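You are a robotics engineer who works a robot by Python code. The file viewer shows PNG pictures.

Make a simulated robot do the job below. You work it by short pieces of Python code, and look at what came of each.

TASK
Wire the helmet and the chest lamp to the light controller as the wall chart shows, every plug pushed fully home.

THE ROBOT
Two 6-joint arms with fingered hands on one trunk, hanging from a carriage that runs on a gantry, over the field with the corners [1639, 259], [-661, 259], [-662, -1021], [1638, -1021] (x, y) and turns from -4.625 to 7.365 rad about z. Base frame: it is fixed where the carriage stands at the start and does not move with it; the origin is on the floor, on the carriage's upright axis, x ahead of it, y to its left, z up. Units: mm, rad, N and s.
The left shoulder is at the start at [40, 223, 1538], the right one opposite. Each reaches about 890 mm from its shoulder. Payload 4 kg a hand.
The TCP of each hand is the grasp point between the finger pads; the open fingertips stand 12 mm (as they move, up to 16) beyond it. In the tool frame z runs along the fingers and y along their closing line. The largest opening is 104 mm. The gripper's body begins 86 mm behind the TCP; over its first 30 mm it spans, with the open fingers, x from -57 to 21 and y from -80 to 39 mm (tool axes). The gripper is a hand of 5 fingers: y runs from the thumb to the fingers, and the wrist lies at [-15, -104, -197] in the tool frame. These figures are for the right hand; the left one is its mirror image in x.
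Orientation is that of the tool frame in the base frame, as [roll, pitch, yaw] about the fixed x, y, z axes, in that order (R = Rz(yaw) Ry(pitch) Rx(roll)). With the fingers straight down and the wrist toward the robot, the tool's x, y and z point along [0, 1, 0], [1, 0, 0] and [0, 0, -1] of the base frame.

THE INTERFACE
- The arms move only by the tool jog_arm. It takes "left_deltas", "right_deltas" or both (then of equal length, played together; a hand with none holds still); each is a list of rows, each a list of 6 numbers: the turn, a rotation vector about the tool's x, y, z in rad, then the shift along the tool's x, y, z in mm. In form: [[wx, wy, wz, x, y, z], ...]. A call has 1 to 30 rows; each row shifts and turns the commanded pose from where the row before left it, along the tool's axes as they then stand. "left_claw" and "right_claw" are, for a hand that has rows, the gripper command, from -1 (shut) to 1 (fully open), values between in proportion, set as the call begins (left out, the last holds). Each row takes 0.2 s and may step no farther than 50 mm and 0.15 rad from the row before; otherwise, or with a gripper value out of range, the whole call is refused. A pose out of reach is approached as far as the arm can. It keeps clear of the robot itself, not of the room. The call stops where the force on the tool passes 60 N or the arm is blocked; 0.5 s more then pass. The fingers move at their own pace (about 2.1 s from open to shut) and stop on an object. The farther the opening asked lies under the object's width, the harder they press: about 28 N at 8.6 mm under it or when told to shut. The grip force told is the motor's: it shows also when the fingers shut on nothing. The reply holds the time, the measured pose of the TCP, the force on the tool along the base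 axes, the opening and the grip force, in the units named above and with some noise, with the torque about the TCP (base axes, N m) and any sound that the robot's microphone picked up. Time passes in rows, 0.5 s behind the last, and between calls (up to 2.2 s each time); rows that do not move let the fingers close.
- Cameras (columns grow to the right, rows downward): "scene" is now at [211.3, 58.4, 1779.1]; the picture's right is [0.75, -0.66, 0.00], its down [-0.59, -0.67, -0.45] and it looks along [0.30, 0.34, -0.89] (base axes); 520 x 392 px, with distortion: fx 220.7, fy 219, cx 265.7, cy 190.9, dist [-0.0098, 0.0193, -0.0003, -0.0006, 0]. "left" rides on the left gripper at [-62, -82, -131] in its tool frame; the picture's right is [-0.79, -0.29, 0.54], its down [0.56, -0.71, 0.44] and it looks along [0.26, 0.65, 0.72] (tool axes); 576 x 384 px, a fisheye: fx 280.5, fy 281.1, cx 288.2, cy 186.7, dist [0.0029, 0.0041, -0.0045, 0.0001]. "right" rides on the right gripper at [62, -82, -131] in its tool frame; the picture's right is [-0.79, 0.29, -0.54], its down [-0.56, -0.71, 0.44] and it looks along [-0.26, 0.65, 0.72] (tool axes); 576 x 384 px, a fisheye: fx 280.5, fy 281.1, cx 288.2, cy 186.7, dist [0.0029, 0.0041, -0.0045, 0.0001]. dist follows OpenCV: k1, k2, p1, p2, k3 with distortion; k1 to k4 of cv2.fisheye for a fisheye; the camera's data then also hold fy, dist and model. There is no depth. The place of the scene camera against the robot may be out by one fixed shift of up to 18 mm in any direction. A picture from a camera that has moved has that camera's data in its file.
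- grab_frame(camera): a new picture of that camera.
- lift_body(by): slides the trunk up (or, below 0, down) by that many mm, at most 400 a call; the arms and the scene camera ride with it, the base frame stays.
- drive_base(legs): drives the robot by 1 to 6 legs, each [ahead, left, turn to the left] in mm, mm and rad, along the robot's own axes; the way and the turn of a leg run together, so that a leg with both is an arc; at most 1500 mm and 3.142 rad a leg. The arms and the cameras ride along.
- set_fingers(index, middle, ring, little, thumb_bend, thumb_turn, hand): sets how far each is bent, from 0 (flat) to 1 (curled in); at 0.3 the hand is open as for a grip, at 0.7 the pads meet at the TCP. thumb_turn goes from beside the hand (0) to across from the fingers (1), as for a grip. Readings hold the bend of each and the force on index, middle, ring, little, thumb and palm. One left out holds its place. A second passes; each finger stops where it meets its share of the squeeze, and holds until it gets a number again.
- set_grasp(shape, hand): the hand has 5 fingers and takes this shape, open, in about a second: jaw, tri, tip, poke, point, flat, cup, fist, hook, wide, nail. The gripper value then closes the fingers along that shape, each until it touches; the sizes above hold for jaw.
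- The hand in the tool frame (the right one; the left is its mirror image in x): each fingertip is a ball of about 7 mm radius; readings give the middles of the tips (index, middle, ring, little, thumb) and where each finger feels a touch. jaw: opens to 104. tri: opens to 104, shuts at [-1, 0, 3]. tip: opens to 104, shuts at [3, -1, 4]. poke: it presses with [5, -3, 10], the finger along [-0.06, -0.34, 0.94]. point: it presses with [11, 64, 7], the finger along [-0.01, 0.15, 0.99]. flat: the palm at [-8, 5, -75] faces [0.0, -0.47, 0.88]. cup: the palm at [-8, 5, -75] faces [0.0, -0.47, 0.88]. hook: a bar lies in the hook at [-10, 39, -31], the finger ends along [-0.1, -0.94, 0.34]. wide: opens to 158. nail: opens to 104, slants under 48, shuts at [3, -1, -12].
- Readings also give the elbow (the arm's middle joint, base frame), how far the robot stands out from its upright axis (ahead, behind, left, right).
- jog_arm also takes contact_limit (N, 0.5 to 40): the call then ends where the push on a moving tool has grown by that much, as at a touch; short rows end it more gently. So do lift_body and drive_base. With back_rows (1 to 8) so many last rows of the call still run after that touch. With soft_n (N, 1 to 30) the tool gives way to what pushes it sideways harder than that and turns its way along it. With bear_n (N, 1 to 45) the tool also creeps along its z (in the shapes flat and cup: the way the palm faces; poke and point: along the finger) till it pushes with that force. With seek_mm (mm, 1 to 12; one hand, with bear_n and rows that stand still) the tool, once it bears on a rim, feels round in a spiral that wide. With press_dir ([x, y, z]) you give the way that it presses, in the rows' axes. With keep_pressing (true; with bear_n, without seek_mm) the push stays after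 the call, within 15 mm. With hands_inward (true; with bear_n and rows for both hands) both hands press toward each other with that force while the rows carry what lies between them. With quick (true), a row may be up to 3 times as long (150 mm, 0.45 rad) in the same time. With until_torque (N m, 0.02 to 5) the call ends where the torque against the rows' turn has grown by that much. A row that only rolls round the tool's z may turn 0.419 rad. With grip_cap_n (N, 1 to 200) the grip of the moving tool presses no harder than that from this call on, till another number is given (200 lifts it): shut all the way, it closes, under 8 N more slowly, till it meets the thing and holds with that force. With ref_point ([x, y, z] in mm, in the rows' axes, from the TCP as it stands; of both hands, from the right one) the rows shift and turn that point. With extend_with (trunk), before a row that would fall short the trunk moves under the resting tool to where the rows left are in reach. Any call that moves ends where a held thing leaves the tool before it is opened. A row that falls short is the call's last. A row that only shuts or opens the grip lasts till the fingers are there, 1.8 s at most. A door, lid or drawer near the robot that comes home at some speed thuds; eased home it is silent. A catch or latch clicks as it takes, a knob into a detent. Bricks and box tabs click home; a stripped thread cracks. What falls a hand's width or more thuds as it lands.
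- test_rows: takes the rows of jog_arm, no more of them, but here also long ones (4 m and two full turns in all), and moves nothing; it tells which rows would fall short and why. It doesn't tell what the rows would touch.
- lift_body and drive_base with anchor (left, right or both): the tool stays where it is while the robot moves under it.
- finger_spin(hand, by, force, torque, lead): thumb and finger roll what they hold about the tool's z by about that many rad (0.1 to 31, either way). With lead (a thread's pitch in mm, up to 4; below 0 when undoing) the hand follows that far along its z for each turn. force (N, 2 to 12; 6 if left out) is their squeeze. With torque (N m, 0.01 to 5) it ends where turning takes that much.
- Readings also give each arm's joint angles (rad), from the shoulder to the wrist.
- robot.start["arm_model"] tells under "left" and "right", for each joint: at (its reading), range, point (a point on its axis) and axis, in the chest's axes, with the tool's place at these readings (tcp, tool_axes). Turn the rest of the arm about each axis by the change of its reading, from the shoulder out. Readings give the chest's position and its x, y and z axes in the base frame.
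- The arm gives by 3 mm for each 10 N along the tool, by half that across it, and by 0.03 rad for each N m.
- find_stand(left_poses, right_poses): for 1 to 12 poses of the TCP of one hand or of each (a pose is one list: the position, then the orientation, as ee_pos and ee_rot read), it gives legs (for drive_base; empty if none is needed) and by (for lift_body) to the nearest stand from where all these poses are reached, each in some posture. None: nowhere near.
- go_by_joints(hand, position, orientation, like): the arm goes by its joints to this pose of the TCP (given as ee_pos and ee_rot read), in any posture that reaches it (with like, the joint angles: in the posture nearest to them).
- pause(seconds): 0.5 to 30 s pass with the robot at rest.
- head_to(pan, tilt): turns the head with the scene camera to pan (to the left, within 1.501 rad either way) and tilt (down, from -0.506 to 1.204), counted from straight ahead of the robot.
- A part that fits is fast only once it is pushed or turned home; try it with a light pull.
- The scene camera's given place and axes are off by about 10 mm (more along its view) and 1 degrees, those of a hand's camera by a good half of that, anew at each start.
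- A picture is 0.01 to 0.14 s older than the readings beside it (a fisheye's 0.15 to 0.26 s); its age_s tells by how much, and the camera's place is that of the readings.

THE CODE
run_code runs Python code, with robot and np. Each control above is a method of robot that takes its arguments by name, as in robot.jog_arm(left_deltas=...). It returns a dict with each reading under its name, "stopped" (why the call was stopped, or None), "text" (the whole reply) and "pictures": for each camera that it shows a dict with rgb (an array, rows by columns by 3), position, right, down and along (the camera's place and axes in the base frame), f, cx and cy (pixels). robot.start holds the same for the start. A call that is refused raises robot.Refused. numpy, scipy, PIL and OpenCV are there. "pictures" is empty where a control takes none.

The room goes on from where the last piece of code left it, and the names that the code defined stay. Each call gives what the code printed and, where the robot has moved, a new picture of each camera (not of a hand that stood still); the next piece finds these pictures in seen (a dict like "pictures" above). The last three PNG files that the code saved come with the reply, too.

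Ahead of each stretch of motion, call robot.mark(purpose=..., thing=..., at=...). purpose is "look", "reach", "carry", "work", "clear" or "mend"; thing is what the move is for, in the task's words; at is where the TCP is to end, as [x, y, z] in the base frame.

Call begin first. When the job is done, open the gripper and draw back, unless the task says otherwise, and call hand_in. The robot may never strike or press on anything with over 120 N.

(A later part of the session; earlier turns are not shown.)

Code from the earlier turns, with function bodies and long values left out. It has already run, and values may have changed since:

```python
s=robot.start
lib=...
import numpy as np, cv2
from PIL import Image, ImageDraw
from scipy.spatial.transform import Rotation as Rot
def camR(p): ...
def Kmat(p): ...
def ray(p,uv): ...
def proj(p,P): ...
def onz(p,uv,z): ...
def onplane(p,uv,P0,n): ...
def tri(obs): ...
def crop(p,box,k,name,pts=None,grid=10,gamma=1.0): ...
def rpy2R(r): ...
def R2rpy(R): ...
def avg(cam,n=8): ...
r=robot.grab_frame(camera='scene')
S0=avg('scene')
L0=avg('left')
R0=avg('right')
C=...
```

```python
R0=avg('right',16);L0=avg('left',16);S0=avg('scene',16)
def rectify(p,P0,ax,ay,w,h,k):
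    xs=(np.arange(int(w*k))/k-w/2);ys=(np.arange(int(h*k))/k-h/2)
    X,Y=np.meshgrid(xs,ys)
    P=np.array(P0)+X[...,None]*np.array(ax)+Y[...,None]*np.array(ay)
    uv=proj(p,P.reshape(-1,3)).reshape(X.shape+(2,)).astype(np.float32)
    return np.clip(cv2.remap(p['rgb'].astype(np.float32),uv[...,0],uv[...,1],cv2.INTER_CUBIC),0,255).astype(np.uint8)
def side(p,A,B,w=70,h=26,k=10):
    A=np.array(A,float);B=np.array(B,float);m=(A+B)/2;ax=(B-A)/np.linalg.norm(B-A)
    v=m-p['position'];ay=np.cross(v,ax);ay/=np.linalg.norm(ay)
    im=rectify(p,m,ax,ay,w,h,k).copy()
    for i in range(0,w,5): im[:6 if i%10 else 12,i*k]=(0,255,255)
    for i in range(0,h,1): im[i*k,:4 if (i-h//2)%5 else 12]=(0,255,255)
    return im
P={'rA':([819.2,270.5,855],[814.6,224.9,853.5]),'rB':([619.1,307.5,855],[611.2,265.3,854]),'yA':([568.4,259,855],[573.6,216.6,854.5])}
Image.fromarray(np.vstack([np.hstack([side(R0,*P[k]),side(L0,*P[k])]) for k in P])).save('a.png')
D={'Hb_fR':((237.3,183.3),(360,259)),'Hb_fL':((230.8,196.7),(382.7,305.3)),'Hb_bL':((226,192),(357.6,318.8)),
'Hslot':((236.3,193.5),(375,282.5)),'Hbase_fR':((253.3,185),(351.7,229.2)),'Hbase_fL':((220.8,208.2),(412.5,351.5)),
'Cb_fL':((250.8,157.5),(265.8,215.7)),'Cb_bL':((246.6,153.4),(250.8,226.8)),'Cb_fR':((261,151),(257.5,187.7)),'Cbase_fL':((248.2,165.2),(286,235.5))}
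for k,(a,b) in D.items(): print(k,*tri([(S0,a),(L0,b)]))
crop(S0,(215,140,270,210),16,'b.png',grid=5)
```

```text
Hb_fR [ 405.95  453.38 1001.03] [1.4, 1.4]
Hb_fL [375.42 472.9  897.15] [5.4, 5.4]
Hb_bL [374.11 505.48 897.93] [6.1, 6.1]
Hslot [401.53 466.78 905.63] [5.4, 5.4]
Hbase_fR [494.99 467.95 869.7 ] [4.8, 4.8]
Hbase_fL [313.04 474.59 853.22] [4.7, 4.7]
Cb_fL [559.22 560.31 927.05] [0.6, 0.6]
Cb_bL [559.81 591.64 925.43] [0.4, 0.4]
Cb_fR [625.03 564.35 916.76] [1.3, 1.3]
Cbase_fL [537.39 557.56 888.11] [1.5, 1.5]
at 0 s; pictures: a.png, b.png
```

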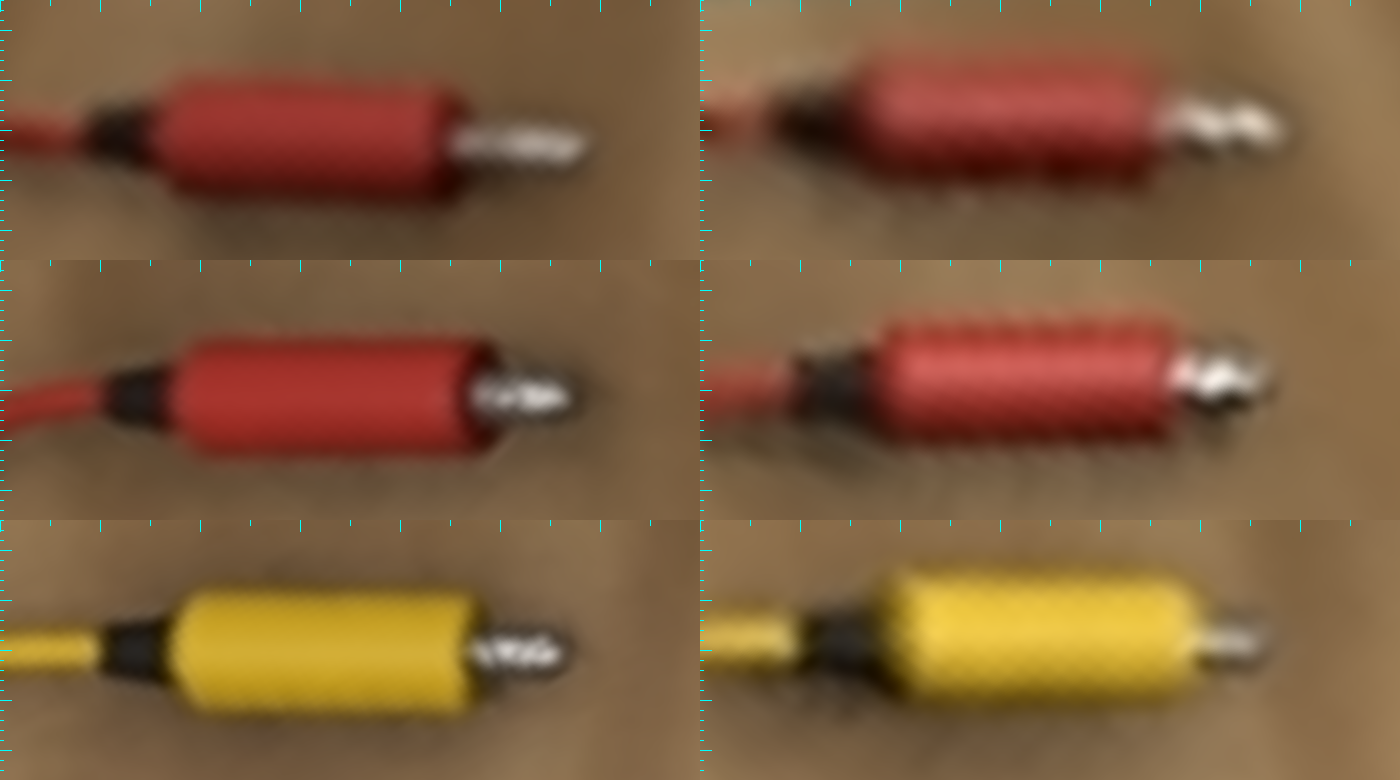

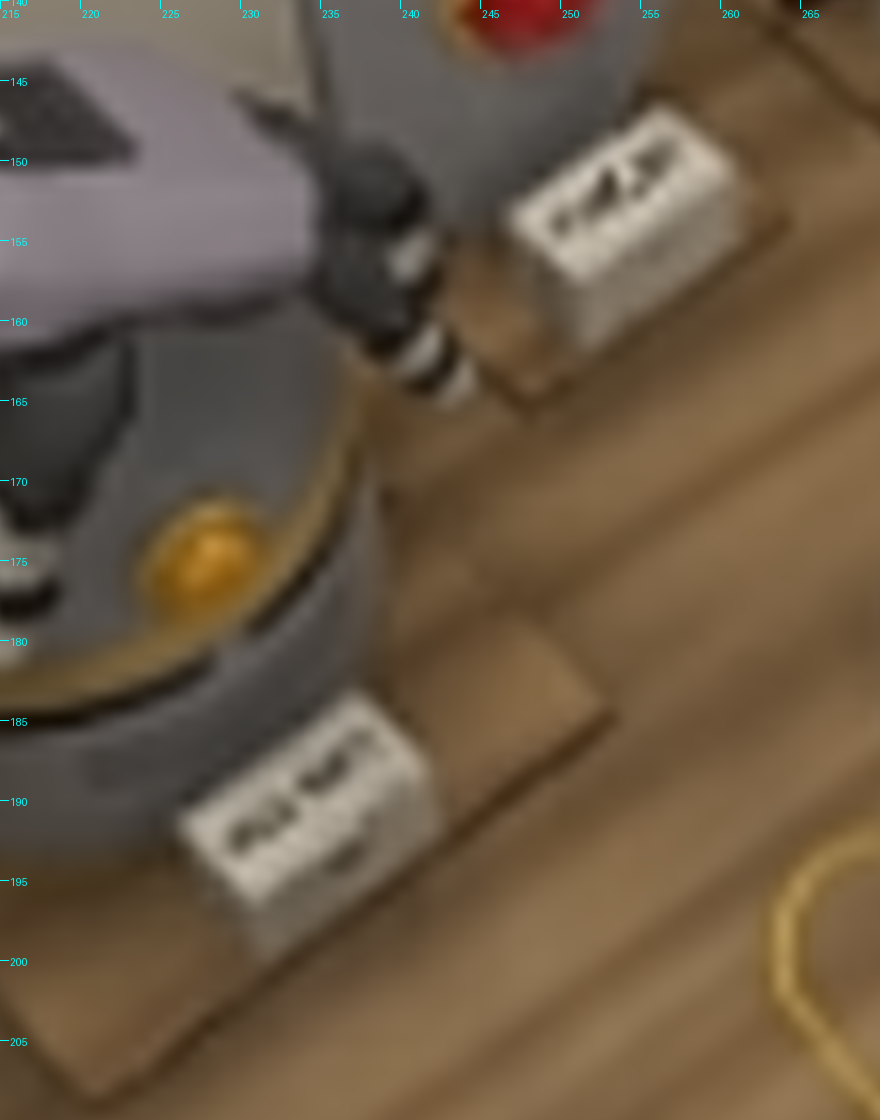

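```python
lib2=r'''
from scipy.optimize import least_squares
AM=robot.start['arm_model']
def rot(ax,a):
    ax=np.array(ax,float);ax=ax/np.linalg.norm(ax);K=np.array([[0,-ax[2],ax[1]],[ax[2],0,-ax[0]],[-ax[1],ax[0],0]])
    return np.eye(3)+np.sin(a)*K+(1-np.cos(a))*K@K
IDX=[0,1,3,4,5,6]
MD={h:dict(at=np.array(AM[h]['at'])[IDX],rng=np.array(AM[h]['range'])[IDX],pt=np.array(AM[h]['point'])[IDX],ax=np.array(AM[h]['axis'])[IDX],tcp=np.array(AM[h]['tcp']),R=np.array(AM[h]['tool_axes']).T) for h in AM}
for h in MD: MD[h]['ax']/=np.linalg.norm(MD[h]['ax'],axis=1,keepdims=True)
def fk(h,q,full=False):
    m=MD[h];R=np.eye(3);t=np.zeros(3);P=[];A=[]
    for i in range(6):
        P.append(R@m['pt'][i]+t);A.append(R@m['ax'][i])
        Ri=rot(m['ax'][i],q[i]-m['at'][i]);ti=m['pt'][i]-Ri@m['pt'][i]
        t=R@ti+t;R=R@Ri
    p=R@m['tcp']+t;Rt=R@m['R']
    return (p,Rt,np.array(P),np.array(A)) if full else (p,Rt)
def ik(h,p,R,q0,it=60):
    m=MD[h];q=np.array(q0,float).copy()
    for i in range(it):
        pp,RR,P,A=fk(h,q,True)
        e=np.r_[(p-pp)/300,Rot.from_matrix(R@RR.T).as_rotvec()]
        if np.linalg.norm(e)<2e-4: return q,True
        J=np.vstack([np.cross(A,pp-P).T/300,A.T])
        dq=J.T@np.linalg.solve(J@J.T+1e-4*np.eye(6),e)
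        dq*=min(1,0.5/np.abs(dq).max())
        q=np.clip(q+dq,m['rng'][:,0],m['rng'][:,1])
    return q,False
def margin(h,q): return float(np.min(np.minimum(q-MD[h]['rng'][:,0],MD[h]['rng'][:,1]-q)))
def smin(h,q):
    pp,RR,P,A=fk(h,q,True);J=np.vstack([np.cross(A,pp-P).T/300,A.T]);return np.linalg.svd(J)[1][-1]
def Rz(a): return rot([0,0,1],a)
def tochest(st,p,R):
    Rc=Rz(st[2]);return Rc.T@(np.array(p)-[st[0],st[1],st[3]]),Rc.T@R
def allik(h,p,R,n=14,seed=0):
    rs=np.random.RandomState(seed);m=MD[h];out=[]
    for i in range(n):
        q,ok=ik(h,p,R,rs.uniform(m['rng'][:,0],m['rng'][:,1]),40)
        if ok and not any(np.abs(q-o).max()<0.05 for o in out): out.append(q)
    return out
def toolR(h,d,u,a,side=1):
    # plug direction d, 'up' u; lean a; side=1: pin on the index side
    d=np.array(d,float);d/=np.linalg.norm(d);u=np.array(u,float);u=u-d*(u@d);u/=np.linalg.norm(u)
    z=d*np.sin(a)-u*np.cos(a);x=(d*np.cos(a)+u*np.sin(a))*side*(1 if h=='right' else -1)
    return np.array([x,np.cross(z,x),z]).T
'''
open('lib2.py','w').write(lib2);exec(lib2)
for h in('left','right'):
    q=np.array(s[h+'_joint angles'])[IDX];print(h,fk(h,q)[0]+[0,0,1537.8])
    m=MD[h];print('joint pts in tool',(m['pt']-m['tcp'])@m['R'],m['ax']@m['R'])
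# lead lengths
red=[(168.6,69.8),(158,58),(144,51.5),(130,49.5),(118,53),(111.5,64),(116,77),(128,88),(139,101),(142,120),(139,133),(126,139.5),(112,141),(96,136),(84,124),(74,110),(60,101.5),(42,99),(24,104),(12,114),(8,126),(13,134),(27,139),(35.4,147.6)]
W=onz(R0,red,850);print('red',np.linalg.norm(np.diff(W,axis=0),axis=1).sum());print(W[::3])
yel=[(445.7,120.2),(434,131),(422,142),(406,151),(394,161),(389,175),(390,190),(398,199.5),(412,202.5),(428,197),(444,187),(458,177),(469,170),(481,167.5),(490,173),(491,186),(486,196),(472,207),(460,217),(451,230),(448.5,245),(453,261),(466,269.5),(481,264),(492,251),(497.5,233),(495.5,211),(496.5,193),(502,180),(509.8,171.4)]
W=onz(L0,yel,850);print('yel',np.linalg.norm(np.diff(W,axis=0),axis=1).sum());print(W[::3])
for k,uv,z in[('Hbase_fR',(351.7,229.2),858),('Hbase_fL',(412.5,351.5),858),('Hb_fR',(360,259),898),('Hb_fL',(382.7,305.3),898),('Hb_bL',(357.6,318.8),898),('Hb_bR',(337.3,272.2),898),('Hb_botL',(389.5,307.8),858),('Cbase_fL',(286,235.5),858),('Cbase_fR',(269.7,189),858),('Cb_fL',(265.8,215.7),898),('Cb_bL',(250.8,226.8),898),('Cb_fR',(257.5,187.7),898),('Cb_bR',(242.7,196.7),898),('Cb_botL',(279.5,223),858)]:
    print(k,onz(L0,uv,z))
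print([np.round(robot.grab_frame(camera='left')['pictures']['left'][k],4).tolist() for i in range(2) for k in('position','along')])
```

```text
left [ 403.04  471.32 1082.46]
joint pts in tool [[-319.  -363.3 -455.1]
 [-248.3 -363.3 -455.1]
 [  27.6 -418.8 -254.8]
 [  20.7 -322.5 -217.8]
 [  15.  -104.4 -197.2]
 [  15.   -71.3 -153.3]] [[-1.    0.    0.  ]
 [ 0.    0.91  0.4 ]
 [-0.6  -0.32  0.73]
 [ 0.3  -0.94 -0.17]
 [-0.91 -0.33  0.25]
 [ 0.   -0.6  -0.8 ]]
right [618.01  78.21 981.43]
joint pts in tool [[-230.24 -577.88 -556.64]
 [-300.84 -577.89 -556.64]
 [-173.27 -299.76 -396.27]
 [-135.88 -236.35 -323.68]
 [ -14.99 -104.42 -197.19]
 [ -14.99  -71.32 -153.29]] [[-1.   -0.    0.  ]
 [ 0.   -0.58  0.82]
 [-0.93  0.3   0.21]
 [ 0.37  0.8   0.47]
 [ 0.69 -0.58  0.43]
 [ 0.    0.6   0.8 ]]
red 499.3091014937762
[[823.46 272.6  850.  ]
 [813.13 339.56 850.  ]
 [757.57 312.8  850.  ]
 [727.87 241.55 850.  ]
 [682.05 248.92 850.  ]
 [683.18 312.39 850.  ]
 [647.8  368.29 850.  ]
 [613.59 345.31 850.  ]]
yel 654.9182022135749
[[572.11 257.11 850.  ]
 [568.99 340.89 850.  ]
 [528.8  396.53 850.  ]
 [484.9  357.6  850.  ]
 [481.04 286.26 850.  ]
 [442.4  276.83 850.  ]
 [434.2  338.08 850.  ]
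 [391.2  377.46 850.  ]
 [372.16 328.89 850.  ]
 [429.77 277.16 850.  ]]
Hbase_fR [505.5  472.99 858.  ]
Hbase_fL [317.39 471.86 858.  ]
Hb_fR [444.27 473.42 898.  ]
Hb_fL [380.72 473.01 898.  ]
Hb_bL [380.29 505.96 898.  ]
Hb_bR [444.38 506.16 898.  ]
Hb_botL [380.9  474.57 858.  ]
Cbase_fL [558.3  572.92 858.  ]
Cbase_fR [664.04 573.09 858.  ]
Cb_fL [583.59 576.25 898.  ]
Cb_bL [582.22 608.43 898.  ]
Cb_fR [645.07 575.69 898.  ]
Cb_bR [649.06 609.16 898.  ]
Cb_botL [586.61 576.59 858.  ]
[[322.5, 410.1, 1213.6], [0.6459, 0.2579, -0.7186], [322.5, 410.1, 1213.6], [0.6459, 0.2579, -0.7186]]
at 0 s; pictures: none, as the robot has not moved
```

```python
import time,itertools
up=np.array([0,0,1.])
J={'rA':dict(p=[817,252,855],d=[-.1,-.995,0],t=[615,561,878]),
   'usb':dict(p=[439,223,854],d=[.1,-.995,0],t=[412,458,878]),
   'rB':dict(p=[615.5,288,855],d=[-.18,-.98,0],t=[652.7,412.7,892]),
   'yA':dict(p=[571,240,855],d=[.12,-.99,0],t=[722.3,412.8,892])}
def lamp_path(h,j,a,sg,n=10):
    R0_=toolR(h,j['d'],up,a);ang=np.pi/2-np.arctan2(j['d'][1],j['d'][0])
    if sg<0: ang-=2*np.pi
    p0=np.array(j['p'],float);p1=np.array(j['t'],float)
    out=[(p0,R0_)]
    for t in np.linspace(0,1,n): out.append((p0*(1-t)+(p1-[0,40,0])*t+[0,0,60],Rz(ang*t)@R0_))
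    out.append((p1,out[-1][1]));return out
def ctl_path(h,j,a,az,n=6):
    R0_=toolR(h,j['d'],up,a);u=-np.array([np.cos(az),np.sin(az),0]);R1=toolR(h,[0,0,-1],u,a)
    rv=Rot.from_matrix(R1@R0_.T).as_rotvec()
    p0=np.array(j['p'],float);p1=np.array(j['t'],float);out=[(p0,R0_)]
    for t in np.linspace(0,1,n): out.append((p0*(1-t)+p1*t+[0,0,60],Rot.from_rotvec(rv*t).as_matrix()@R0_))
    out.append((p1,R1));return out
def evalpath(h,st,path,n=8):
    best=(-1,None)
    for q in allik(h,*tochest(st,*path[0]),n=n):
        m=9;qs=[]
        for p,R in path:
            q2,ok=ik(h,*tochest(st,p,R),q,25)
            if not ok or np.abs(q2-q).max()>1.2: m=-1;break
            q=q2;qs.append(q);m=min(m,margin(h,q),3*smin(h,q))
        if m>best[0]: best=(m,np.array(qs))
    return best
t0=time.time()
for st in [(x,y,np.pi/2,z) for x in(450,600,750) for y in(-150,0) for z in(1300,1450)]:
    row=[]
    for k in('rA','usb'):
        for h in('left','right'):
            row.append(f"{k}{h[0]} "+'/'.join('%.2f'%evalpath(h,st,lamp_path(h,J[k],.35,sg),6)[0] for sg in(1,-1)))
    for k in('rB','yA'):
        for h in('left','right'):
            row.append(f"{k}{h[0]} %.2f"%evalpath(h,st,ctl_path(h,J[k],.5,np.pi/2),6)[0])
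    print(st[0],st[1],st[3],' | '.join(row))
print(time.time()-t0)
```

```text
450 -150 1300 rAl -1.00/-1.00 | rAr -1.00/-1.00 | usbl -1.00/-1.00 | usbr -1.00/-1.00 | rBl -1.00 | rBr -1.00 | yAl -1.00 | yAr -1.00
450 -150 1450 rAl -1.00/-1.00 | rAr -1.00/-1.00 | usbl -1.00/-1.00 | usbr -1.00/-1.00 | rBl -1.00 | rBr 0.15 | yAl -1.00 | yAr -1.00
450 0 1300 rAl -1.00/-1.00 | rAr -1.00/-1.00 | usbl -1.00/-1.00 | usbr -1.00/-1.00 | rBl -1.00 | rBr 0.03 | yAl -1.00 | yAr -1.00
450 0 1450 rAl -1.00/-1.00 | rAr -1.00/-1.00 | usbl -1.00/-1.00 | usbr -1.00/-1.00 | rBl -1.00 | rBr -1.00 | yAl -1.00 | yAr -1.00
600 -150 1300 rAl -1.00/-1.00 | rAr -1.00/-1.00 | usbl -1.00/-1.00 | usbr -1.00/-1.00 | rBl -1.00 | rBr -1.00 | yAl -1.00 | yAr -1.00
600 -150 1450 rAl -1.00/-1.00 | rAr -1.00/-1.00 | usbl 0.05/-1.00 | usbr -1.00/-1.00 | rBl -1.00 | rBr 0.05 | yAl -1.00 | yAr 0.01
600 0 1300 rAl -1.00/-1.00 | rAr -1.00/-1.00 | usbl -1.00/-1.00 | usbr -1.00/-1.00 | rBl -1.00 | rBr -1.00 | yAl -1.00 | yAr -1.00
600 0 1450 rAl -1.00/-1.00 | rAr -1.00/-1.00 | usbl -1.00/-1.00 | usbr -1.00/-1.00 | rBl -1.00 | rBr -1.00 | yAl -1.00 | yAr -1.00
750 -150 1300 rAl -1.00/-1.00 | rAr -1.00/-1.00 | usbl -1.00/-1.00 | usbr -1.00/-1.00 | rBl -1.00 | rBr -1.00 | yAl -1.00 | yAr -1.00
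750 -150 1450 rAl -1.00/-1.00 | rAr -1.00/-1.00 | usbl -1.00/-1.00 | usbr -1.00/-1.00 | rBl -1.00 | rBr -1.00 | yAl 0.06 | yAr -1.00
750 0 1300 rAl -1.00/-1.00 | rAr -1.00/-1.00 | usbl -1.00/-1.00 | usbr -1.00/-1.00 | rBl -1.00 | rBr -1.00 | yAl -1.00 | yAr -1.00
750 0 1450 rAl -1.00/-1.00 | rAr -1.00/-1.00 | usbl -1.00/-1.00 | usbr -1.00/-1.00 | rBl -1.00 | rBr -1.00 | yAl -1.00 | yAr -1.00
18.911283016204834
at 0 s; pictures: none, as the robot has not moved
```

```python
lib3=r'''
def bfk(h,Q):
    m=MD[h];N=len(Q);R=np.tile(np.eye(3),(N,1,1));t=np.zeros((N,3));P=np.zeros((N,6,3));A=np.zeros((N,6,3))
    for i in range(6):
        P[:,i]=R@m['pt'][i]+t;A[:,i]=R@m['ax'][i]
        ax=m['ax'][i];K=np.array([[0,-ax[2],ax[1]],[ax[2],0,-ax[0]],[-ax[1],ax[0],0]]);a=(Q[:,i]-m['at'][i])[:,None,None]
        Ri=np.eye(3)+np.sin(a)*K+(1-np.cos(a))*(K@K);ti=m['pt'][i]-Ri@m['pt'][i]
        t=np.einsum('nij,nj->ni',R,ti)+t;R=R@Ri
    return R@m['tcp']+t,R@m['R'],P,A
def brv(E):
    v=np.stack([E[:,2,1]-E[:,1,2],E[:,0,2]-E[:,2,0],E[:,1,0]-E[:,0,1]],1)/2
    s_=np.linalg.norm(v,axis=1);c=(np.trace(E,axis1=1,axis2=2)-1)/2
    return v*(np.arctan2(s_,c)/np.maximum(s_,1e-9))[:,None]
def bik(h,p,R,Q,it=20):
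    m=MD[h];Q=Q.copy();act=np.arange(len(Q));ok=np.zeros(len(Q),bool);det=np.zeros(len(Q))
    for i in range(it):
        if len(act)==0: break
        pp,RR,P,A=bfk(h,Q[act])
        e=np.c_[(p[act]-pp)/300,brv(R[act]@RR.transpose(0,2,1))]
        J=np.concatenate([np.cross(A,pp[:,None]-P)/300,A],2).transpose(0,2,1)
        done=np.linalg.norm(e,axis=1)<1e-3
        ok[act[done]]=True
        if done.any(): det[act[done]]=np.linalg.svd(J[done],compute_uv=False)[:,-1]
        act=act[~done];J=J[~done];e=e[~done]
        if len(act)==0: break
        dq=(J.transpose(0,2,1)@np.linalg.solve(J@J.transpose(0,2,1)+3e-4*np.eye(6),e[...,None]))[...,0]
        dq*=np.minimum(1,0.6/np.abs(dq).max(1))[:,None]
        Q[act]=np.clip(Q[act]+dq,m['rng'][:,0],m['rng'][:,1])
    mg=np.minimum(Q-m['rng'][:,0],m['rng'][:,1]-Q).min(1)
    return Q,ok,mg,det
def bchest(ST,p,R):
    c,s_=np.cos(ST[:,2]),np.sin(ST[:,2]);Rc=np.zeros((len(ST),3,3));Rc[:,0,0]=c;Rc[:,0,1]=s_;Rc[:,1,0]=-s_;Rc[:,1,1]=c;Rc[:,2,2]=1
    return np.einsum('nij,nj->ni',Rc,np.array(p)-ST[:,[0,1,3]]),Rc@R
def beval(h,ST,path,seeds=6):
    N=len(ST);rs=np.random.RandomState(0);m=MD[h]
    S=np.repeat(ST,seeds,0);idx=np.repeat(np.arange(N),seeds)
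    # quick reach filter
    keep=np.ones(len(S),bool)
    for p,R in path:
        pc,Rc=bchest(S,p,R);w=pc+Rc@np.array([15 if h=='left' else -15,-104.4,-197.2]);d=np.linalg.norm(w-m['pt'][1],axis=1)
        keep&=(d<700)&(d>180)
    S=S[keep];idx=idx[keep]
    Q=rs.uniform(m['rng'][:,0],m['rng'][:,1],(len(S),6));Q[:,:3]=np.array([.3,.5,1.2])+rs.randn(len(S),3)*.2
    sc=np.full(len(S),9.);Q0=Q.copy()
    for i,(p,R) in enumerate(path):
        if len(S)==0: break
        Q2,ok,mg,det=bik(h,*bchest(S,p,R),Q,30 if i==0 else 10)
        if i: ok&=np.abs(Q2-Q).max(1)<1.2
        else: Q0=Q2
        sc=np.minimum(sc,np.minimum(mg,3*det))[ok];Q=Q2[ok];S=S[ok];idx=idx[ok];Q0=Q0[ok]
    out=np.full(N,-1.);qo=np.zeros((N,6))
    for k in np.argsort(sc): out[idx[k]]=sc[k];qo[idx[k]]=Q0[k]
    return out,qo
'''
open('lib3.py','w').write(lib3);exec(lib3)
ST=np.array([(x,y,hd,z) for x in range(0,1301,100) for y in range(-400,201,100) for hd in np.radians([0,30,60,90,120,150,180]) for z in(1250,1390,1530)],float)
t0=time.time();RES={}
for k in('rA','usb'):
    for h in('left','right'):
        for sg in(1,-1):
            sc,q=beval(h,ST,lamp_path(h,J[k],.25,sg),4);RES[k,h,sg]=sc
            b=np.argsort(-sc)[:3];print(k,h,sg,(sc>.15).sum(),[(ST[i].round(2).tolist(),round(sc[i],2)) for i in b])
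print(time.time()-t0)
```

```text
rA left 1 19 [([1200.0, 100.0, 1.57, 1530.0], np.float64(0.47)), ([900.0, -200.0, 1.05, 1390.0], np.float64(0.42)), ([900.0, 0.0, 1.05, 1530.0], np.float64(0.42))]
rA left -1 4 [([600.0, -100.0, 0.0, 1530.0], np.float64(0.41)), ([600.0, 0.0, 0.0, 1530.0], np.float64(0.33)), ([900.0, -100.0, 0.52, 1530.0], np.float64(0.16))]
rA right 1 0 [([0.0, -400.0, 0.0, 1250.0], np.float64(-1.0)), ([0.0, -400.0, 0.0, 1390.0], np.float64(-1.0)), ([0.0, -400.0, 0.0, 1530.0], np.float64(-1.0))]
rA right -1 5 [([300.0, 100.0, 1.57, 1530.0], np.float64(0.26)), ([300.0, 0.0, 1.57, 1390.0], np.float64(0.25)), ([300.0, 200.0, 1.57, 1530.0], np.float64(0.23))]
usb left 1 20 [([900.0, 0.0, 1.57, 1530.0], np.float64(0.48)), ([800.0, 0.0, 1.57, 1530.0], np.float64(0.43)), ([700.0, -200.0, 1.05, 1530.0], np.float64(0.4))]
usb left -1 1 [([300.0, -100.0, 0.0, 1530.0], np.float64(0.21)), ([700.0, -200.0, 0.52, 1530.0], np.float64(0.14)), ([400.0, 0.0, 0.0, 1530.0], np.float64(0.04))]
usb right 1 0 [([500.0, 0.0, 3.14, 1530.0], np.float64(0.1)), ([500.0, -200.0, 3.14, 1530.0], np.float64(0.09)), ([600.0, -100.0, 3.14, 1530.0], np.float64(0.07))]
usb right -1 15 [([200.0, -100.0, 2.09, 1530.0], np.float64(0.39)), ([0.0, 100.0, 1.57, 1530.0], np.float64(0.38)), ([200.0, -300.0, 2.09, 1390.0], np.float64(0.38))]
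5.222139120101929
at 0 s; pictures: none, as the robot has not moved
```

```python
ST=np.array([(x,y,hd,z) for x in range(300,1251,50) for y in range(-350,101,50) for hd in np.radians([15,30,45,60,75,90,105]) for z in(1400,1470,1530)],float)
t0=time.time();RES={}
for k in('rA','usb'):
    for h,sg in(('left',1),('left',-1),('right',-1)):
        RES[k,h,sg]=beval(h,ST,lamp_path(h,J[k],.25,sg),5)[0]
for k in('rB','yA'):
    for h in('left','right'):
        for az in(0,30,60,90,120,150,180):
            RES[k,h,az]=beval(h,ST,ctl_path(h,J[k],.5,np.radians(az)),4)[0]
print(time.time()-t0)
for key,sc in RES.items():
    b=np.argsort(-sc)[:2];print(key,(sc>.2).sum(),[(ST[i].round(2).tolist(),round(float(sc[i]),2)) for i in b])
def bestof(k):
    keys=[x for x in RES if x[0]==k];M=np.array([RES[x] for x in keys]);return M.max(0),[keys[i] for i in M.argmax(0)]
B={k:bestof(k) for k in J}
for combo in[('rA','usb','rB','yA'),('rA','rB','yA'),('usb','rB','yA'),('rA','rB'),('usb','yA'),('rA','usb')]:
    m=np.min([B[k][0] for k in combo],0);print(combo)
    for i in np.argsort(-m)[:4]: print('  ',ST[i].round(2),round(m[i],2),[(B[k][1][i],round(float(B[k][0][i]),2)) for k in combo])
```

```text
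57.48791694641113
('rA', 'left', 1) 178 [([1050.0, 0.0, 1.31, 1530.0], 0.53), ([900.0, -50.0, 1.05, 1530.0], 0.53)]
('rA', 'left', -1) 9 [([700.0, -100.0, 0.26, 1470.0], 0.31), ([700.0, -150.0, 0.26, 1470.0], 0.3)]
('rA', 'right', -1) 20 [([350.0, -100.0, 1.83, 1470.0], 0.38), ([350.0, 0.0, 1.83, 1530.0], 0.38)]
('usb', 'left', 1) 204 [([750.0, -150.0, 1.31, 1470.0], 0.56), ([800.0, -100.0, 1.31, 1530.0], 0.53)]
('usb', 'left', -1) 0 [([850.0, -200.0, 0.79, 1470.0], 0.19), ([500.0, -250.0, 0.26, 1530.0], 0.14)]
('usb', 'right', -1) 0 [([300.0, -200.0, 1.83, 1400.0], 0.15), ([300.0, -150.0, 1.83, 1470.0], 0.14)]
('rB', 'left', 0) 273 [([400.0, 0.0, 0.26, 1530.0], 0.69), ([500.0, 0.0, 0.52, 1470.0], 0.68)]
('rB', 'left', 30) 495 [([450.0, -100.0, 0.52, 1470.0], 0.8), ([400.0, -100.0, 0.52, 1470.0], 0.76)]
('rB', 'left', 60) 405 [([600.0, -100.0, 0.79, 1530.0], 0.63), ([550.0, -100.0, 0.79, 1530.0], 0.57)]
('rB', 'left', 90) 226 [([300.0, -150.0, 0.26, 1400.0], 0.56), ([400.0, -150.0, 0.26, 1470.0], 0.53)]
('rB', 'left', 120) 193 [([350.0, -250.0, 0.26, 1400.0], 0.67), ([400.0, -200.0, 0.26, 1470.0], 0.6)]
('rB', 'left', 150) 194 [([600.0, -250.0, 0.52, 1470.0], 0.59), ([450.0, -250.0, 0.26, 1470.0], 0.59)]
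('rB', 'left', 180) 117 [([750.0, -200.0, 0.79, 1470.0], 0.51), ([800.0, -200.0, 0.79, 1470.0], 0.51)]
('rB', 'right', 0) 37 [([300.0, 0.0, 1.83, 1530.0], 0.46), ([300.0, 50.0, 1.83, 1530.0], 0.42)]
('rB', 'right', 30) 39 [([350.0, -50.0, 1.83, 1470.0], 0.47), ([350.0, 0.0, 1.83, 1530.0], 0.44)]
('rB', 'right', 60) 24 [([300.0, 100.0, 1.57, 1530.0], 0.41), ([300.0, 50.0, 1.57, 1530.0], 0.4)]
('rB', 'right', 90) 158 [([450.0, 0.0, 1.83, 1530.0], 0.59), ([400.0, -50.0, 1.83, 1530.0], 0.55)]
('rB', 'right', 120) 172 [([500.0, 50.0, 1.83, 1530.0], 0.63), ([450.0, 0.0, 1.83, 1530.0], 0.6)]
('rB', 'right', 150) 102 [([550.0, 100.0, 1.83, 1470.0], 0.58), ([550.0, 50.0, 1.83, 1530.0], 0.56)]
('rB', 'right', 180) 2 [([700.0, 100.0, 1.83, 1530.0], 0.23), ([650.0, 100.0, 1.83, 1530.0], 0.21)]
('yA', 'left', 0) 199 [([450.0, -50.0, 0.52, 1470.0], 0.56), ([500.0, 0.0, 0.79, 1470.0], 0.53)]
('yA', 'left', 30) 517 [([600.0, -200.0, 0.79, 1400.0], 0.75), ([600.0, -150.0, 0.79, 1470.0], 0.72)]
('yA', 'left', 60) 579 [([650.0, -250.0, 0.79, 1470.0], 0.75), ([600.0, -250.0, 0.79, 1400.0], 0.7)]
('yA', 'left', 90) 322 [([900.0, 0.0, 1.31, 1530.0], 0.55), ([850.0, -50.0, 1.31, 1470.0], 0.51)]
('yA', 'left', 120) 200 [([500.0, -300.0, 0.52, 1400.0], 0.59), ([550.0, -250.0, 0.52, 1470.0], 0.58)]
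('yA', 'left', 150) 116 [([700.0, -350.0, 0.79, 1400.0], 0.55), ([750.0, -250.0, 0.79, 1470.0], 0.52)]
('yA', 'left', 180) 44 [([900.0, -250.0, 1.05, 1400.0], 0.41), ([850.0, -250.0, 1.05, 1400.0], 0.4)]
('yA', 'right', 0) 23 [([350.0, 50.0, 1.83, 1530.0], 0.37), ([300.0, 0.0, 1.83, 1470.0], 0.36)]
('yA', 'right', 30) 21 [([350.0, 0.0, 1.83, 1530.0], 0.31), ([400.0, 50.0, 1.83, 1530.0], 0.3)]
('yA', 'right', 60) 8 [([300.0, 100.0, 1.57, 1530.0], 0.32), ([300.0, 50.0, 1.57, 1530.0], 0.26)]
('yA', 'right', 90) 83 [([300.0, 0.0, 1.83, 1530.0], 0.46), ([350.0, 0.0, 1.83, 1530.0], 0.45)]
('yA', 'right', 120) 63 [([400.0, 50.0, 1.83, 1530.0], 0.48), ([450.0, 50.0, 1.83, 1530.0], 0.46)]
('yA', 'right', 150) 36 [([500.0, 100.0, 1.83, 1530.0], 0.45), ([450.0, 100.0, 1.83, 1470.0], 0.43)]
('yA', 'right', 180) 0 [([650.0, 100.0, 1.83, 1530.0], 0.17), ([650.0, 50.0, 1.83, 1530.0], 0.15)]
('rA', 'usb', 'rB', 'yA')
   [ 950.    100.      1.57 1530.  ] 0.23 [(('rA', 'left', 1), 0.25), (('usb', 'left', 1), 0.23), (('rB', 'left', 90), 0.24), (('yA', 'left', 90), 0.45)]
   [ 850.    -50.      1.31 1530.  ] 0.22 [(('rA', 'left', 1), 0.22), (('usb', 'left', 1), 0.28), (('rB', 'left', 90), 0.32), (('yA', 'left', 90), 0.49)]
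   [ 850.   -200.      0.79 1470.  ] 0.19 [(('rA', 'left', 1), 0.26), (('usb', 'left', -1), 0.19), (('rB', 'left', 60), 0.27), (('yA', 'left', 60), 0.24)]
   [ 900.    -50.      1.31 1530.  ] 0.17 [(('rA', 'left', 1), 0.33), (('usb', 'left', 1), 0.17), (('rB', 'left', 60), 0.3), (('yA', 'left', 90), 0.49)]
('rA', 'rB', 'yA')
   [ 750.   -100.      0.79 1530.  ] 0.43 [(('rA', 'left', 1), 0.43), (('rB', 'left', 150), 0.43), (('yA', 'left', 30), 0.47)]
   [ 900.   -100.      1.05 1470.  ] 0.43 [(('rA', 'left', 1), 0.45), (('rB', 'left', 60), 0.44), (('yA', 'left', 30), 0.43)]
   [ 850.   -100.      1.05 1470.  ] 0.42 [(('rA', 'left', 1), 0.42), (('rB', 'left', 60), 0.45), (('yA', 'left', 30), 0.52)]
   [ 700.   -100.      0.79 1530.  ] 0.42 [(('rA', 'left', 1), 0.42), (('rB', 'left', 60), 0.56), (('yA', 'left', 60), 0.51)]
('usb', 'rB', 'yA')
   [ 600.   -100.      1.05 1530.  ] 0.42 [(('usb', 'left', 1), 0.46), (('rB', 'left', 60), 0.48), (('yA', 'left', 60), 0.42)]
   [ 650.   -100.      1.05 1530.  ] 0.39 [(('usb', 'left', 1), 0.39), (('rB', 'left', 60), 0.49), (('yA', 'left', 60), 0.5)]
   [ 600.    -50.      1.05 1530.  ] 0.37 [(('usb', 'left', 1), 0.37), (('rB', 'left', 30), 0.51), (('yA', 'left', 30), 0.52)]
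   [ 700.      0.      1.31 1530.  ] 0.35 [(('usb', 'left', 1), 0.39), (('rB', 'left', 30), 0.35), (('yA', 'left', 60), 0.4)]
('rA', 'rB')
   [ 900.    -50.      1.05 1530.  ] 0.5 [(('rA', 'left', 1), 0.53), (('rB', 'left', 60), 0.5)]
   [ 850.    -50.      1.05 1530.  ] 0.48 [(('rA', 'left', 1), 0.48), (('rB', 'left', 60), 0.54)]
   [ 900.   -100.      1.05 1470.  ] 0.44 [(('rA', 'left', 1), 0.45), (('rB', 'left', 60), 0.44)]
   [ 750.   -100.      0.79 1530.  ] 0.43 [(('rA', 'left', 1), 0.43), (('rB', 'left', 150), 0.43)]
('usb', 'yA')
   [ 800.   -100.      1.31 1530.  ] 0.5 [(('usb', 'left', 1), 0.53), (('yA', 'left', 60), 0.5)]
   [ 750.    -50.      1.31 1530.  ] 0.48 [(('usb', 'left', 1), 0.48), (('yA', 'left', 60), 0.51)]
   [ 600.   -150.      1.05 1530.  ] 0.46 [(('usb', 'left', 1), 0.51), (('yA', 'left', 60), 0.46)]
   [ 700.   -100.      1.31 1530.  ] 0.44 [(('usb', 'left', 1), 0.45), (('yA', 'left', 60), 0.44)]
('rA', 'usb')
   [ 950.    100.      1.57 1530.  ] 0.23 [(('rA', 'left', 1), 0.25), (('usb', 'left', 1), 0.23)]
   [ 850.    -50.      1.31 1530.  ] 0.22 [(('rA', 'left', 1), 0.22), (('usb', 'left', 1), 0.28)]
   [ 850.   -200.      0.79 1470.  ] 0.19 [(('rA', 'left', 1), 0.26), (('usb', 'left', -1), 0.19)]
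   [ 900.    -50.      1.31 1530.  ] 0.17 [(('rA', 'left', 1), 0.33), (('usb', 'left', 1), 0.17)]
at 0 s; pictures: none, as the robot has not moved
```

```python
crop(L0,(150,0,330,160),6,'a.png')
crop(S0,(270,90,420,210),7,'b.png')
crop(L0,(0,200,400,384),3,'c.png',grid=20)
R1=toolR('left',J['rB']['d'],up,.5)
print(robot.find_stand(left_poses=[[*J['rA']['p'],*R2rpy(toolR('left',J['rA']['d'],up,.25))],[*J['rA']['t'],*R2rpy(toolR('left',[0,1,0],up,.25))]]))
```

```text
{'stopped': None, 'text': 'legs: [[375.0, 75.0, 0.0]]\nby: -100.0', 'legs': [[375.0, 75.0, 0.0]], 'by': -100.0, 'pictures': {}}
at 0 s; pictures: scene, a.png, b.png, c.png
```

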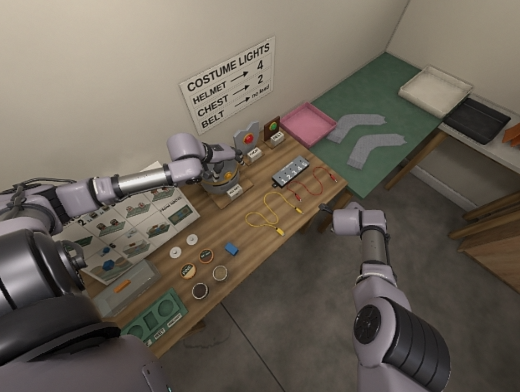

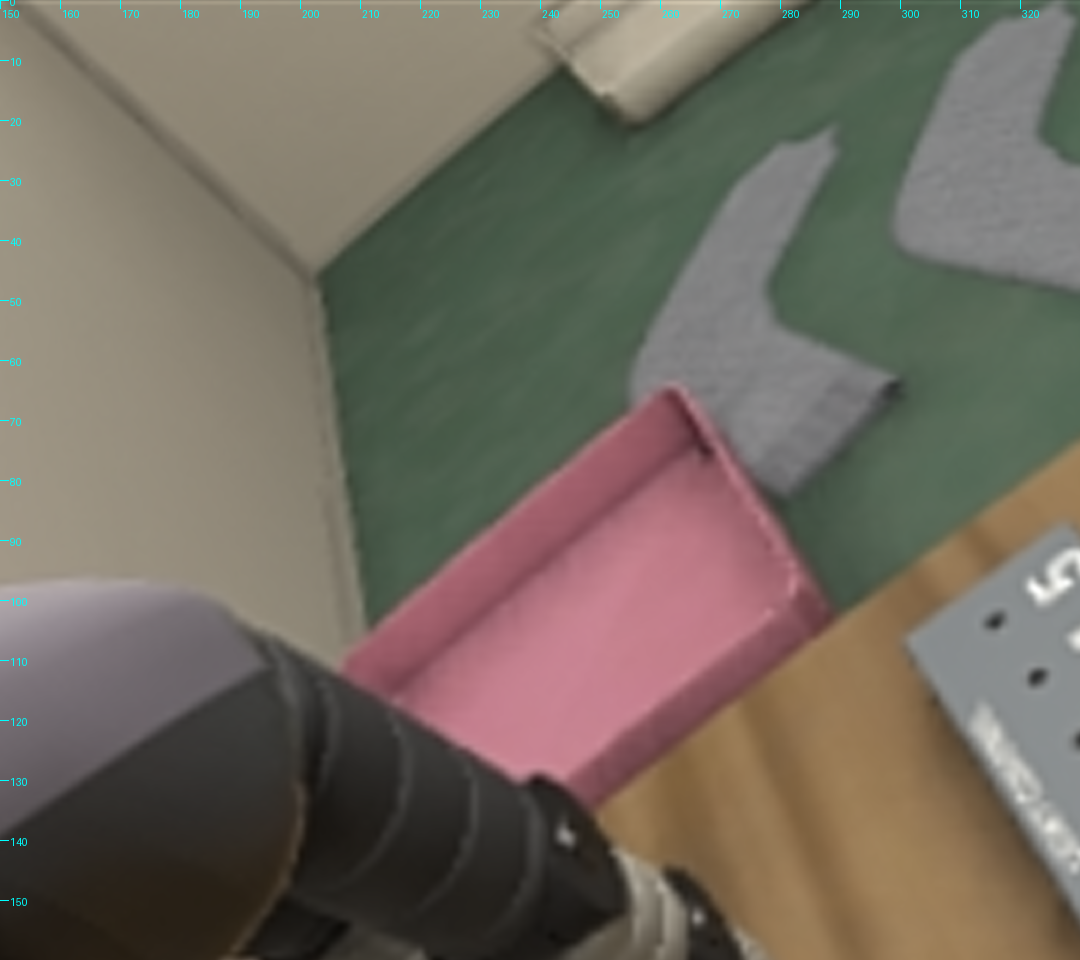

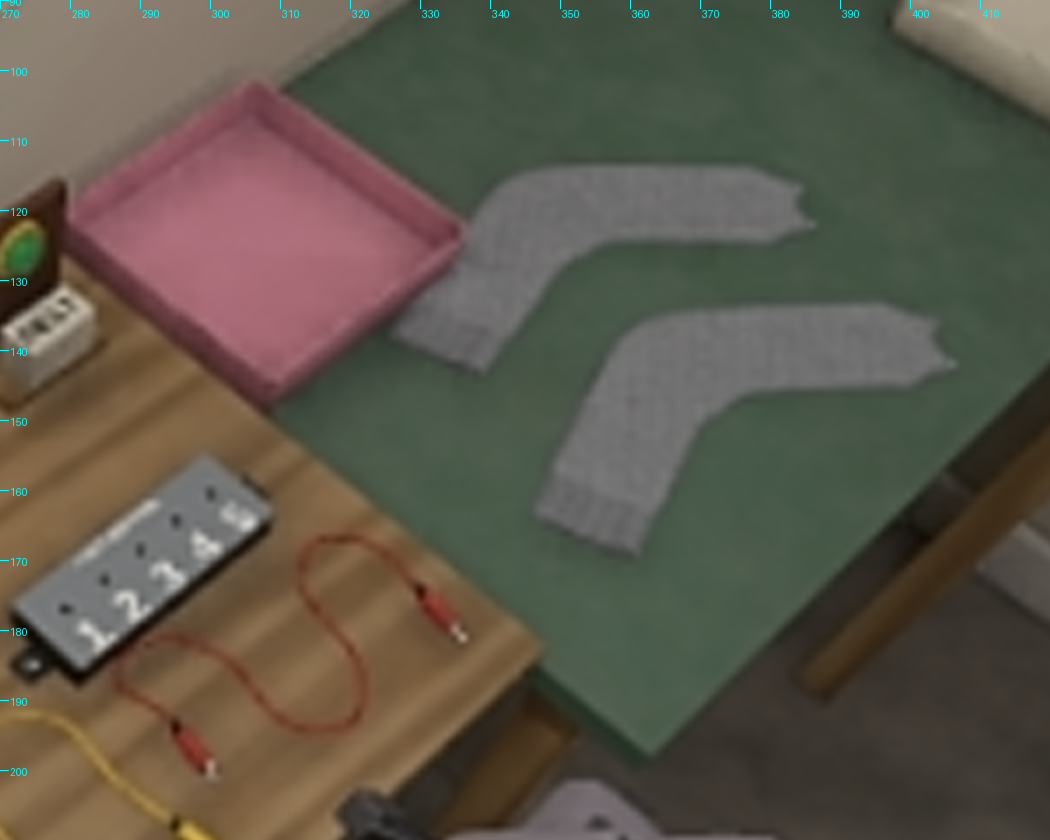

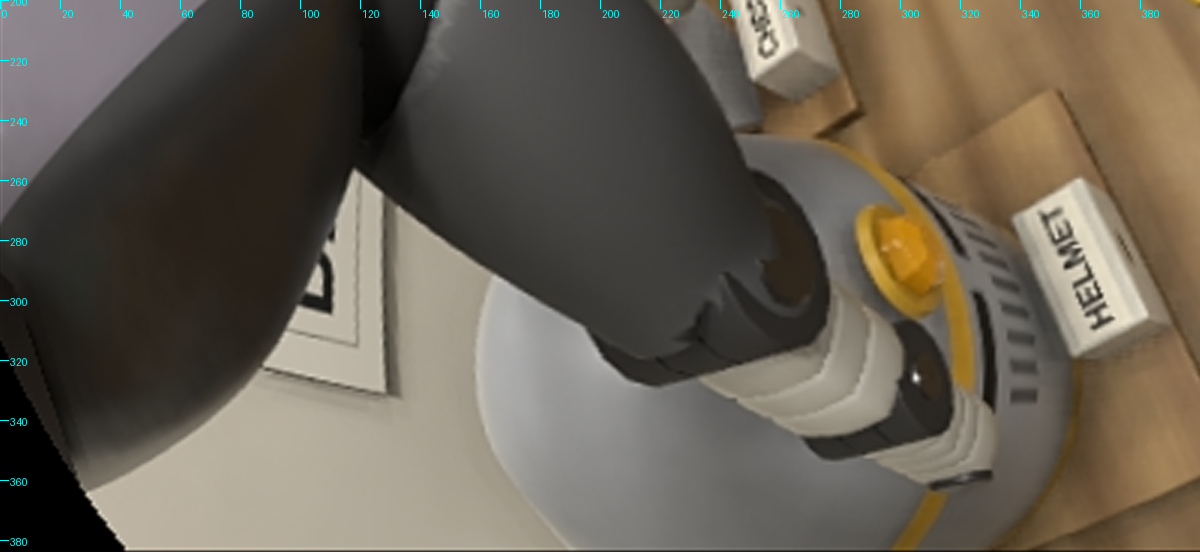

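```python
def mount(p,side):
    Rt=rpy2R(s[side+'_ee_rot']);return Rt.T@(p['position']-np.array(s[side+'_ee_pos'])),Rt.T@camR(p)
MT={'left':mount(L0,'left'),'right':mount(R0,'right')};print(MT)
def campose(h,p,R):
    b=dict(L0 if h=='left' else R0);Rc=R@MT[h][1];b.update(position=np.array(p)+R@MT[h][0],right=Rc[:,0],down=Rc[:,1],along=Rc[:,2]);return b
mask=np.zeros((384,576),np.uint8)
cv2.fillPoly(mask,[np.array([(280,165),(320,125),(380,92),(576,150),(576,384),(225,384),(228,335),(280,260),(310,215)])],1)
stB=np.array([625,-100,np.pi/3,1537.])
rs=np.random.RandomState(1);m=MD['right'];qr0=np.array(s['right_joint angles'])[IDX]
Q=rs.uniform([0,-.2,.25,-2.6,-1.8,-2.8],[1.5,.8,2.0,2.6,1.8,2.8],(1500000,6))
cand=[]
Rb=Rz(stB[2]);ob=stB[[0,1,3]]
hp=np.array([[11,58,10],[-55,55,-10],[0,-66,10],[-61,74,-20],[24,74,-40],[-57,-80,-100],[21,39,-100],[-57,39,-100],[80,-95,-140],[80,-70,-120],[-15,-104,-197]],float)
for Qc in np.array_split(Q,10):
    p,R,Pj,A=bfk('right',Qc);p=p@Rb.T+ob;R=Rb@R
    c=p+R@MT['right'][0];v=c-np.array([722,413,880]);d=np.linalg.norm(v,axis=1);el=np.degrees(np.arcsin(v[:,2]/d));az=np.degrees(np.arctan2(v[:,1],v[:,0]))
    H=p[:,None]+np.einsum('nij,kj->nki',R,hp)
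    ok=(d<300)&(el<33)&(az>-25)&(az<40)&(H[:,:,2].min(1)>900)&(H[:,:,0].min(1)>805)&(H[:,:,1].max(1)<545)
    for i in np.where(ok)[0]:
        b=campose('right',p[i],R[i]);uv=proj(b,[[722,413,877],[722,413,930],[653,413,877],[653,413,930],[757,413,877],[412,460,878]])
        if (uv[:,0]>40).all() and (uv[:,0]<536).all() and (uv[:,1]>25).all() and (uv[:,1]<360).all() and not mask[uv[:,1].astype(int),uv[:,0].astype(int)].any():
            cand.append((np.abs(Qc[i]-qr0).max(),d[i],el[i],az[i],Qc[i],p[i],R[i],uv[0]))
print(len(cand))
cand.sort(key=lambda c:c[0]*40+c[1]*.5+c[2])
for c in cand[:12]: print(np.round(c[:4],1),c[4],c[5],'z',c[6][:,2],'x',c[6][:,0],c[7])
```

```text
{'left': (array([ -60.24,  -81.77, -130.21]), array([[-0.79,  0.56,  0.26],
       [-0.29, -0.71,  0.65],
       [ 0.54,  0.44,  0.72]])), 'right': (array([  61.72,  -82.54, -133.17]), array([[-0.79, -0.56, -0.26],
       [ 0.29, -0.7 ,  0.65],
       [-0.54,  0.44,  0.72]]))}
0
at 0 s; pictures: none, as the robot has not moved
```

```python
ST=np.array([(x,y,hd,z) for x in range(550,901,25) for y in range(-175,51,25) for hd in np.radians([55,60,65,70,75,80]) for z in(1450,1490,1537)],float)
RES={}
for a in(.25,.45): RES['usb',a]=beval('left',ST,lamp_path('left',J['usb'],a,1),5)[0]
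for k in('rB','yA'):
    for az in(45,60,75,90): RES[k,az]=beval('left',ST,ctl_path('left',J[k],.5,np.radians(az)),4)[0]
for a in(.25,.45):
  for az4 in (60,75,90):
    rb=np.max([RES['rB',z] for z in(45,60,75,90)],0)
    mm=np.min([RES['usb',a],rb,RES['yA',az4]],0);print(a,az4)
    for i in np.argsort(-mm)[:4]: print('  ',ST[i].round(2),round(mm[i],2),round(RES['usb',a][i],2),[round(float(RES['rB',z][i]),2) for z in(45,60,75,90)],[round(float(RES['yA',z][i]),2) for z in(45,60,75,90)])
```

```text
0.25 60
   [ 625.   -100.      1.05 1537.  ] 0.45 0.45 [0.45, 0.45, 0.45, 0.21] [-1.0, 0.46, 0.35, -1.0]
   [ 650.    -75.      1.13 1537.  ] 0.44 0.45 [0.46, 0.46, 0.45, -1.0] [0.51, 0.44, 0.33, 0.15]
   [ 575.   -100.      0.96 1537.  ] 0.43 0.44 [0.48, 0.48, 0.42, 0.16] [-1.0, 0.43, 0.24, 0.13]
   [ 650.   -100.      1.05 1537.  ] 0.41 0.41 [0.48, 0.48, 0.48, 0.2] [0.53, 0.5, 0.39, 0.21]
0.25 75
   [ 650.   -150.      1.05 1490.  ] 0.4 0.42 [0.4, 0.4, 0.4, 0.27] [0.63, 0.56, 0.47, 0.26]
   [ 725.    -75.      1.22 1537.  ] 0.4 0.47 [0.4, 0.4, 0.4, 0.4] [0.51, 0.51, 0.42, 0.3]
   [ 700.   -100.      1.13 1537.  ] 0.39 0.45 [0.39, 0.39, 0.39, 0.39] [0.46, 0.53, 0.43, 0.28]
   [ 725.   -100.      1.13 1537.  ] 0.39 0.42 [0.39, 0.39, 0.39, 0.39] [0.46, 0.57, 0.47, 0.35]
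0.25 90
   [ 700.   -175.      1.05 1490.  ] 0.35 0.38 [0.35, 0.35, 0.35, 0.35] [0.5, 0.63, 0.57, 0.39]
   [ 800.    -25.      1.31 1537.  ] 0.35 0.36 [0.35, 0.35, 0.35, 0.35] [-1.0, -1.0, 0.49, 0.37]
   [ 725.   -100.      1.13 1537.  ] 0.35 0.42 [0.39, 0.39, 0.39, 0.39] [0.46, 0.57, 0.47, 0.35]
   [ 675.   -175.      1.05 1490.  ] 0.34 0.44 [0.34, 0.34, 0.34, 0.31] [0.49, 0.62, 0.48, 0.35]
0.45 60
   [ 550.   -150.      0.96 1490.  ] 0.45 0.45 [0.48, 0.48, 0.43, 0.26] [0.54, 0.46, 0.28, -1.0]
   [ 550.   -125.      0.96 1490.  ] 0.44 0.44 [0.48, 0.48, 0.42, 0.21] [0.52, 0.44, 0.32, -1.0]
   [ 650.    -75.      1.13 1537.  ] 0.44 0.44 [0.46, 0.46, 0.45, -1.0] [0.51, 0.44, 0.33, 0.15]
   [ 600.   -150.      1.05 1490.  ] 0.42 0.5 [0.42, 0.42, 0.42, 0.28] [0.12, 0.48, 0.38, 0.16]
0.45 75
   [ 550.   -175.      0.96 1450.  ] 0.4 0.41 [0.4, 0.4, 0.4, 0.26] [0.58, 0.51, 0.4, 0.15]
   [ 575.   -175.      0.96 1450.  ] 0.39 0.41 [0.39, 0.39, 0.39, 0.26] [0.62, 0.55, 0.42, 0.2]
   [ 725.    -75.      1.22 1537.  ] 0.39 0.39 [0.4, 0.4, 0.4, 0.4] [0.51, 0.51, 0.42, 0.3]
   [ 650.   -150.      1.05 1490.  ] 0.38 0.38 [0.4, 0.4, 0.4, 0.27] [0.63, 0.56, 0.47, 0.26]
0.45 90
   [ 725.   -150.      1.13 1490.  ] 0.34 0.34 [0.34, 0.34, 0.34, 0.34] [0.56, 0.58, 0.54, 0.38]
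   [ 700.   -175.      1.05 1490.  ] 0.33 0.33 [0.35, 0.35, 0.35, 0.35] [0.5, 0.63, 0.57, 0.39]
   [ 675.   -175.      1.05 1490.  ] 0.32 0.32 [0.34, 0.34, 0.34, 0.31] [0.49, 0.62, 0.48, 0.35]
   [ 775.   -50.     1.4 1537. ] 0.31 0.45 [0.31, 0.31, 0.31, 0.31] [0.43, -1.0, 0.42, 0.31]
at 0 s; pictures: none, as the robot has not moved
```

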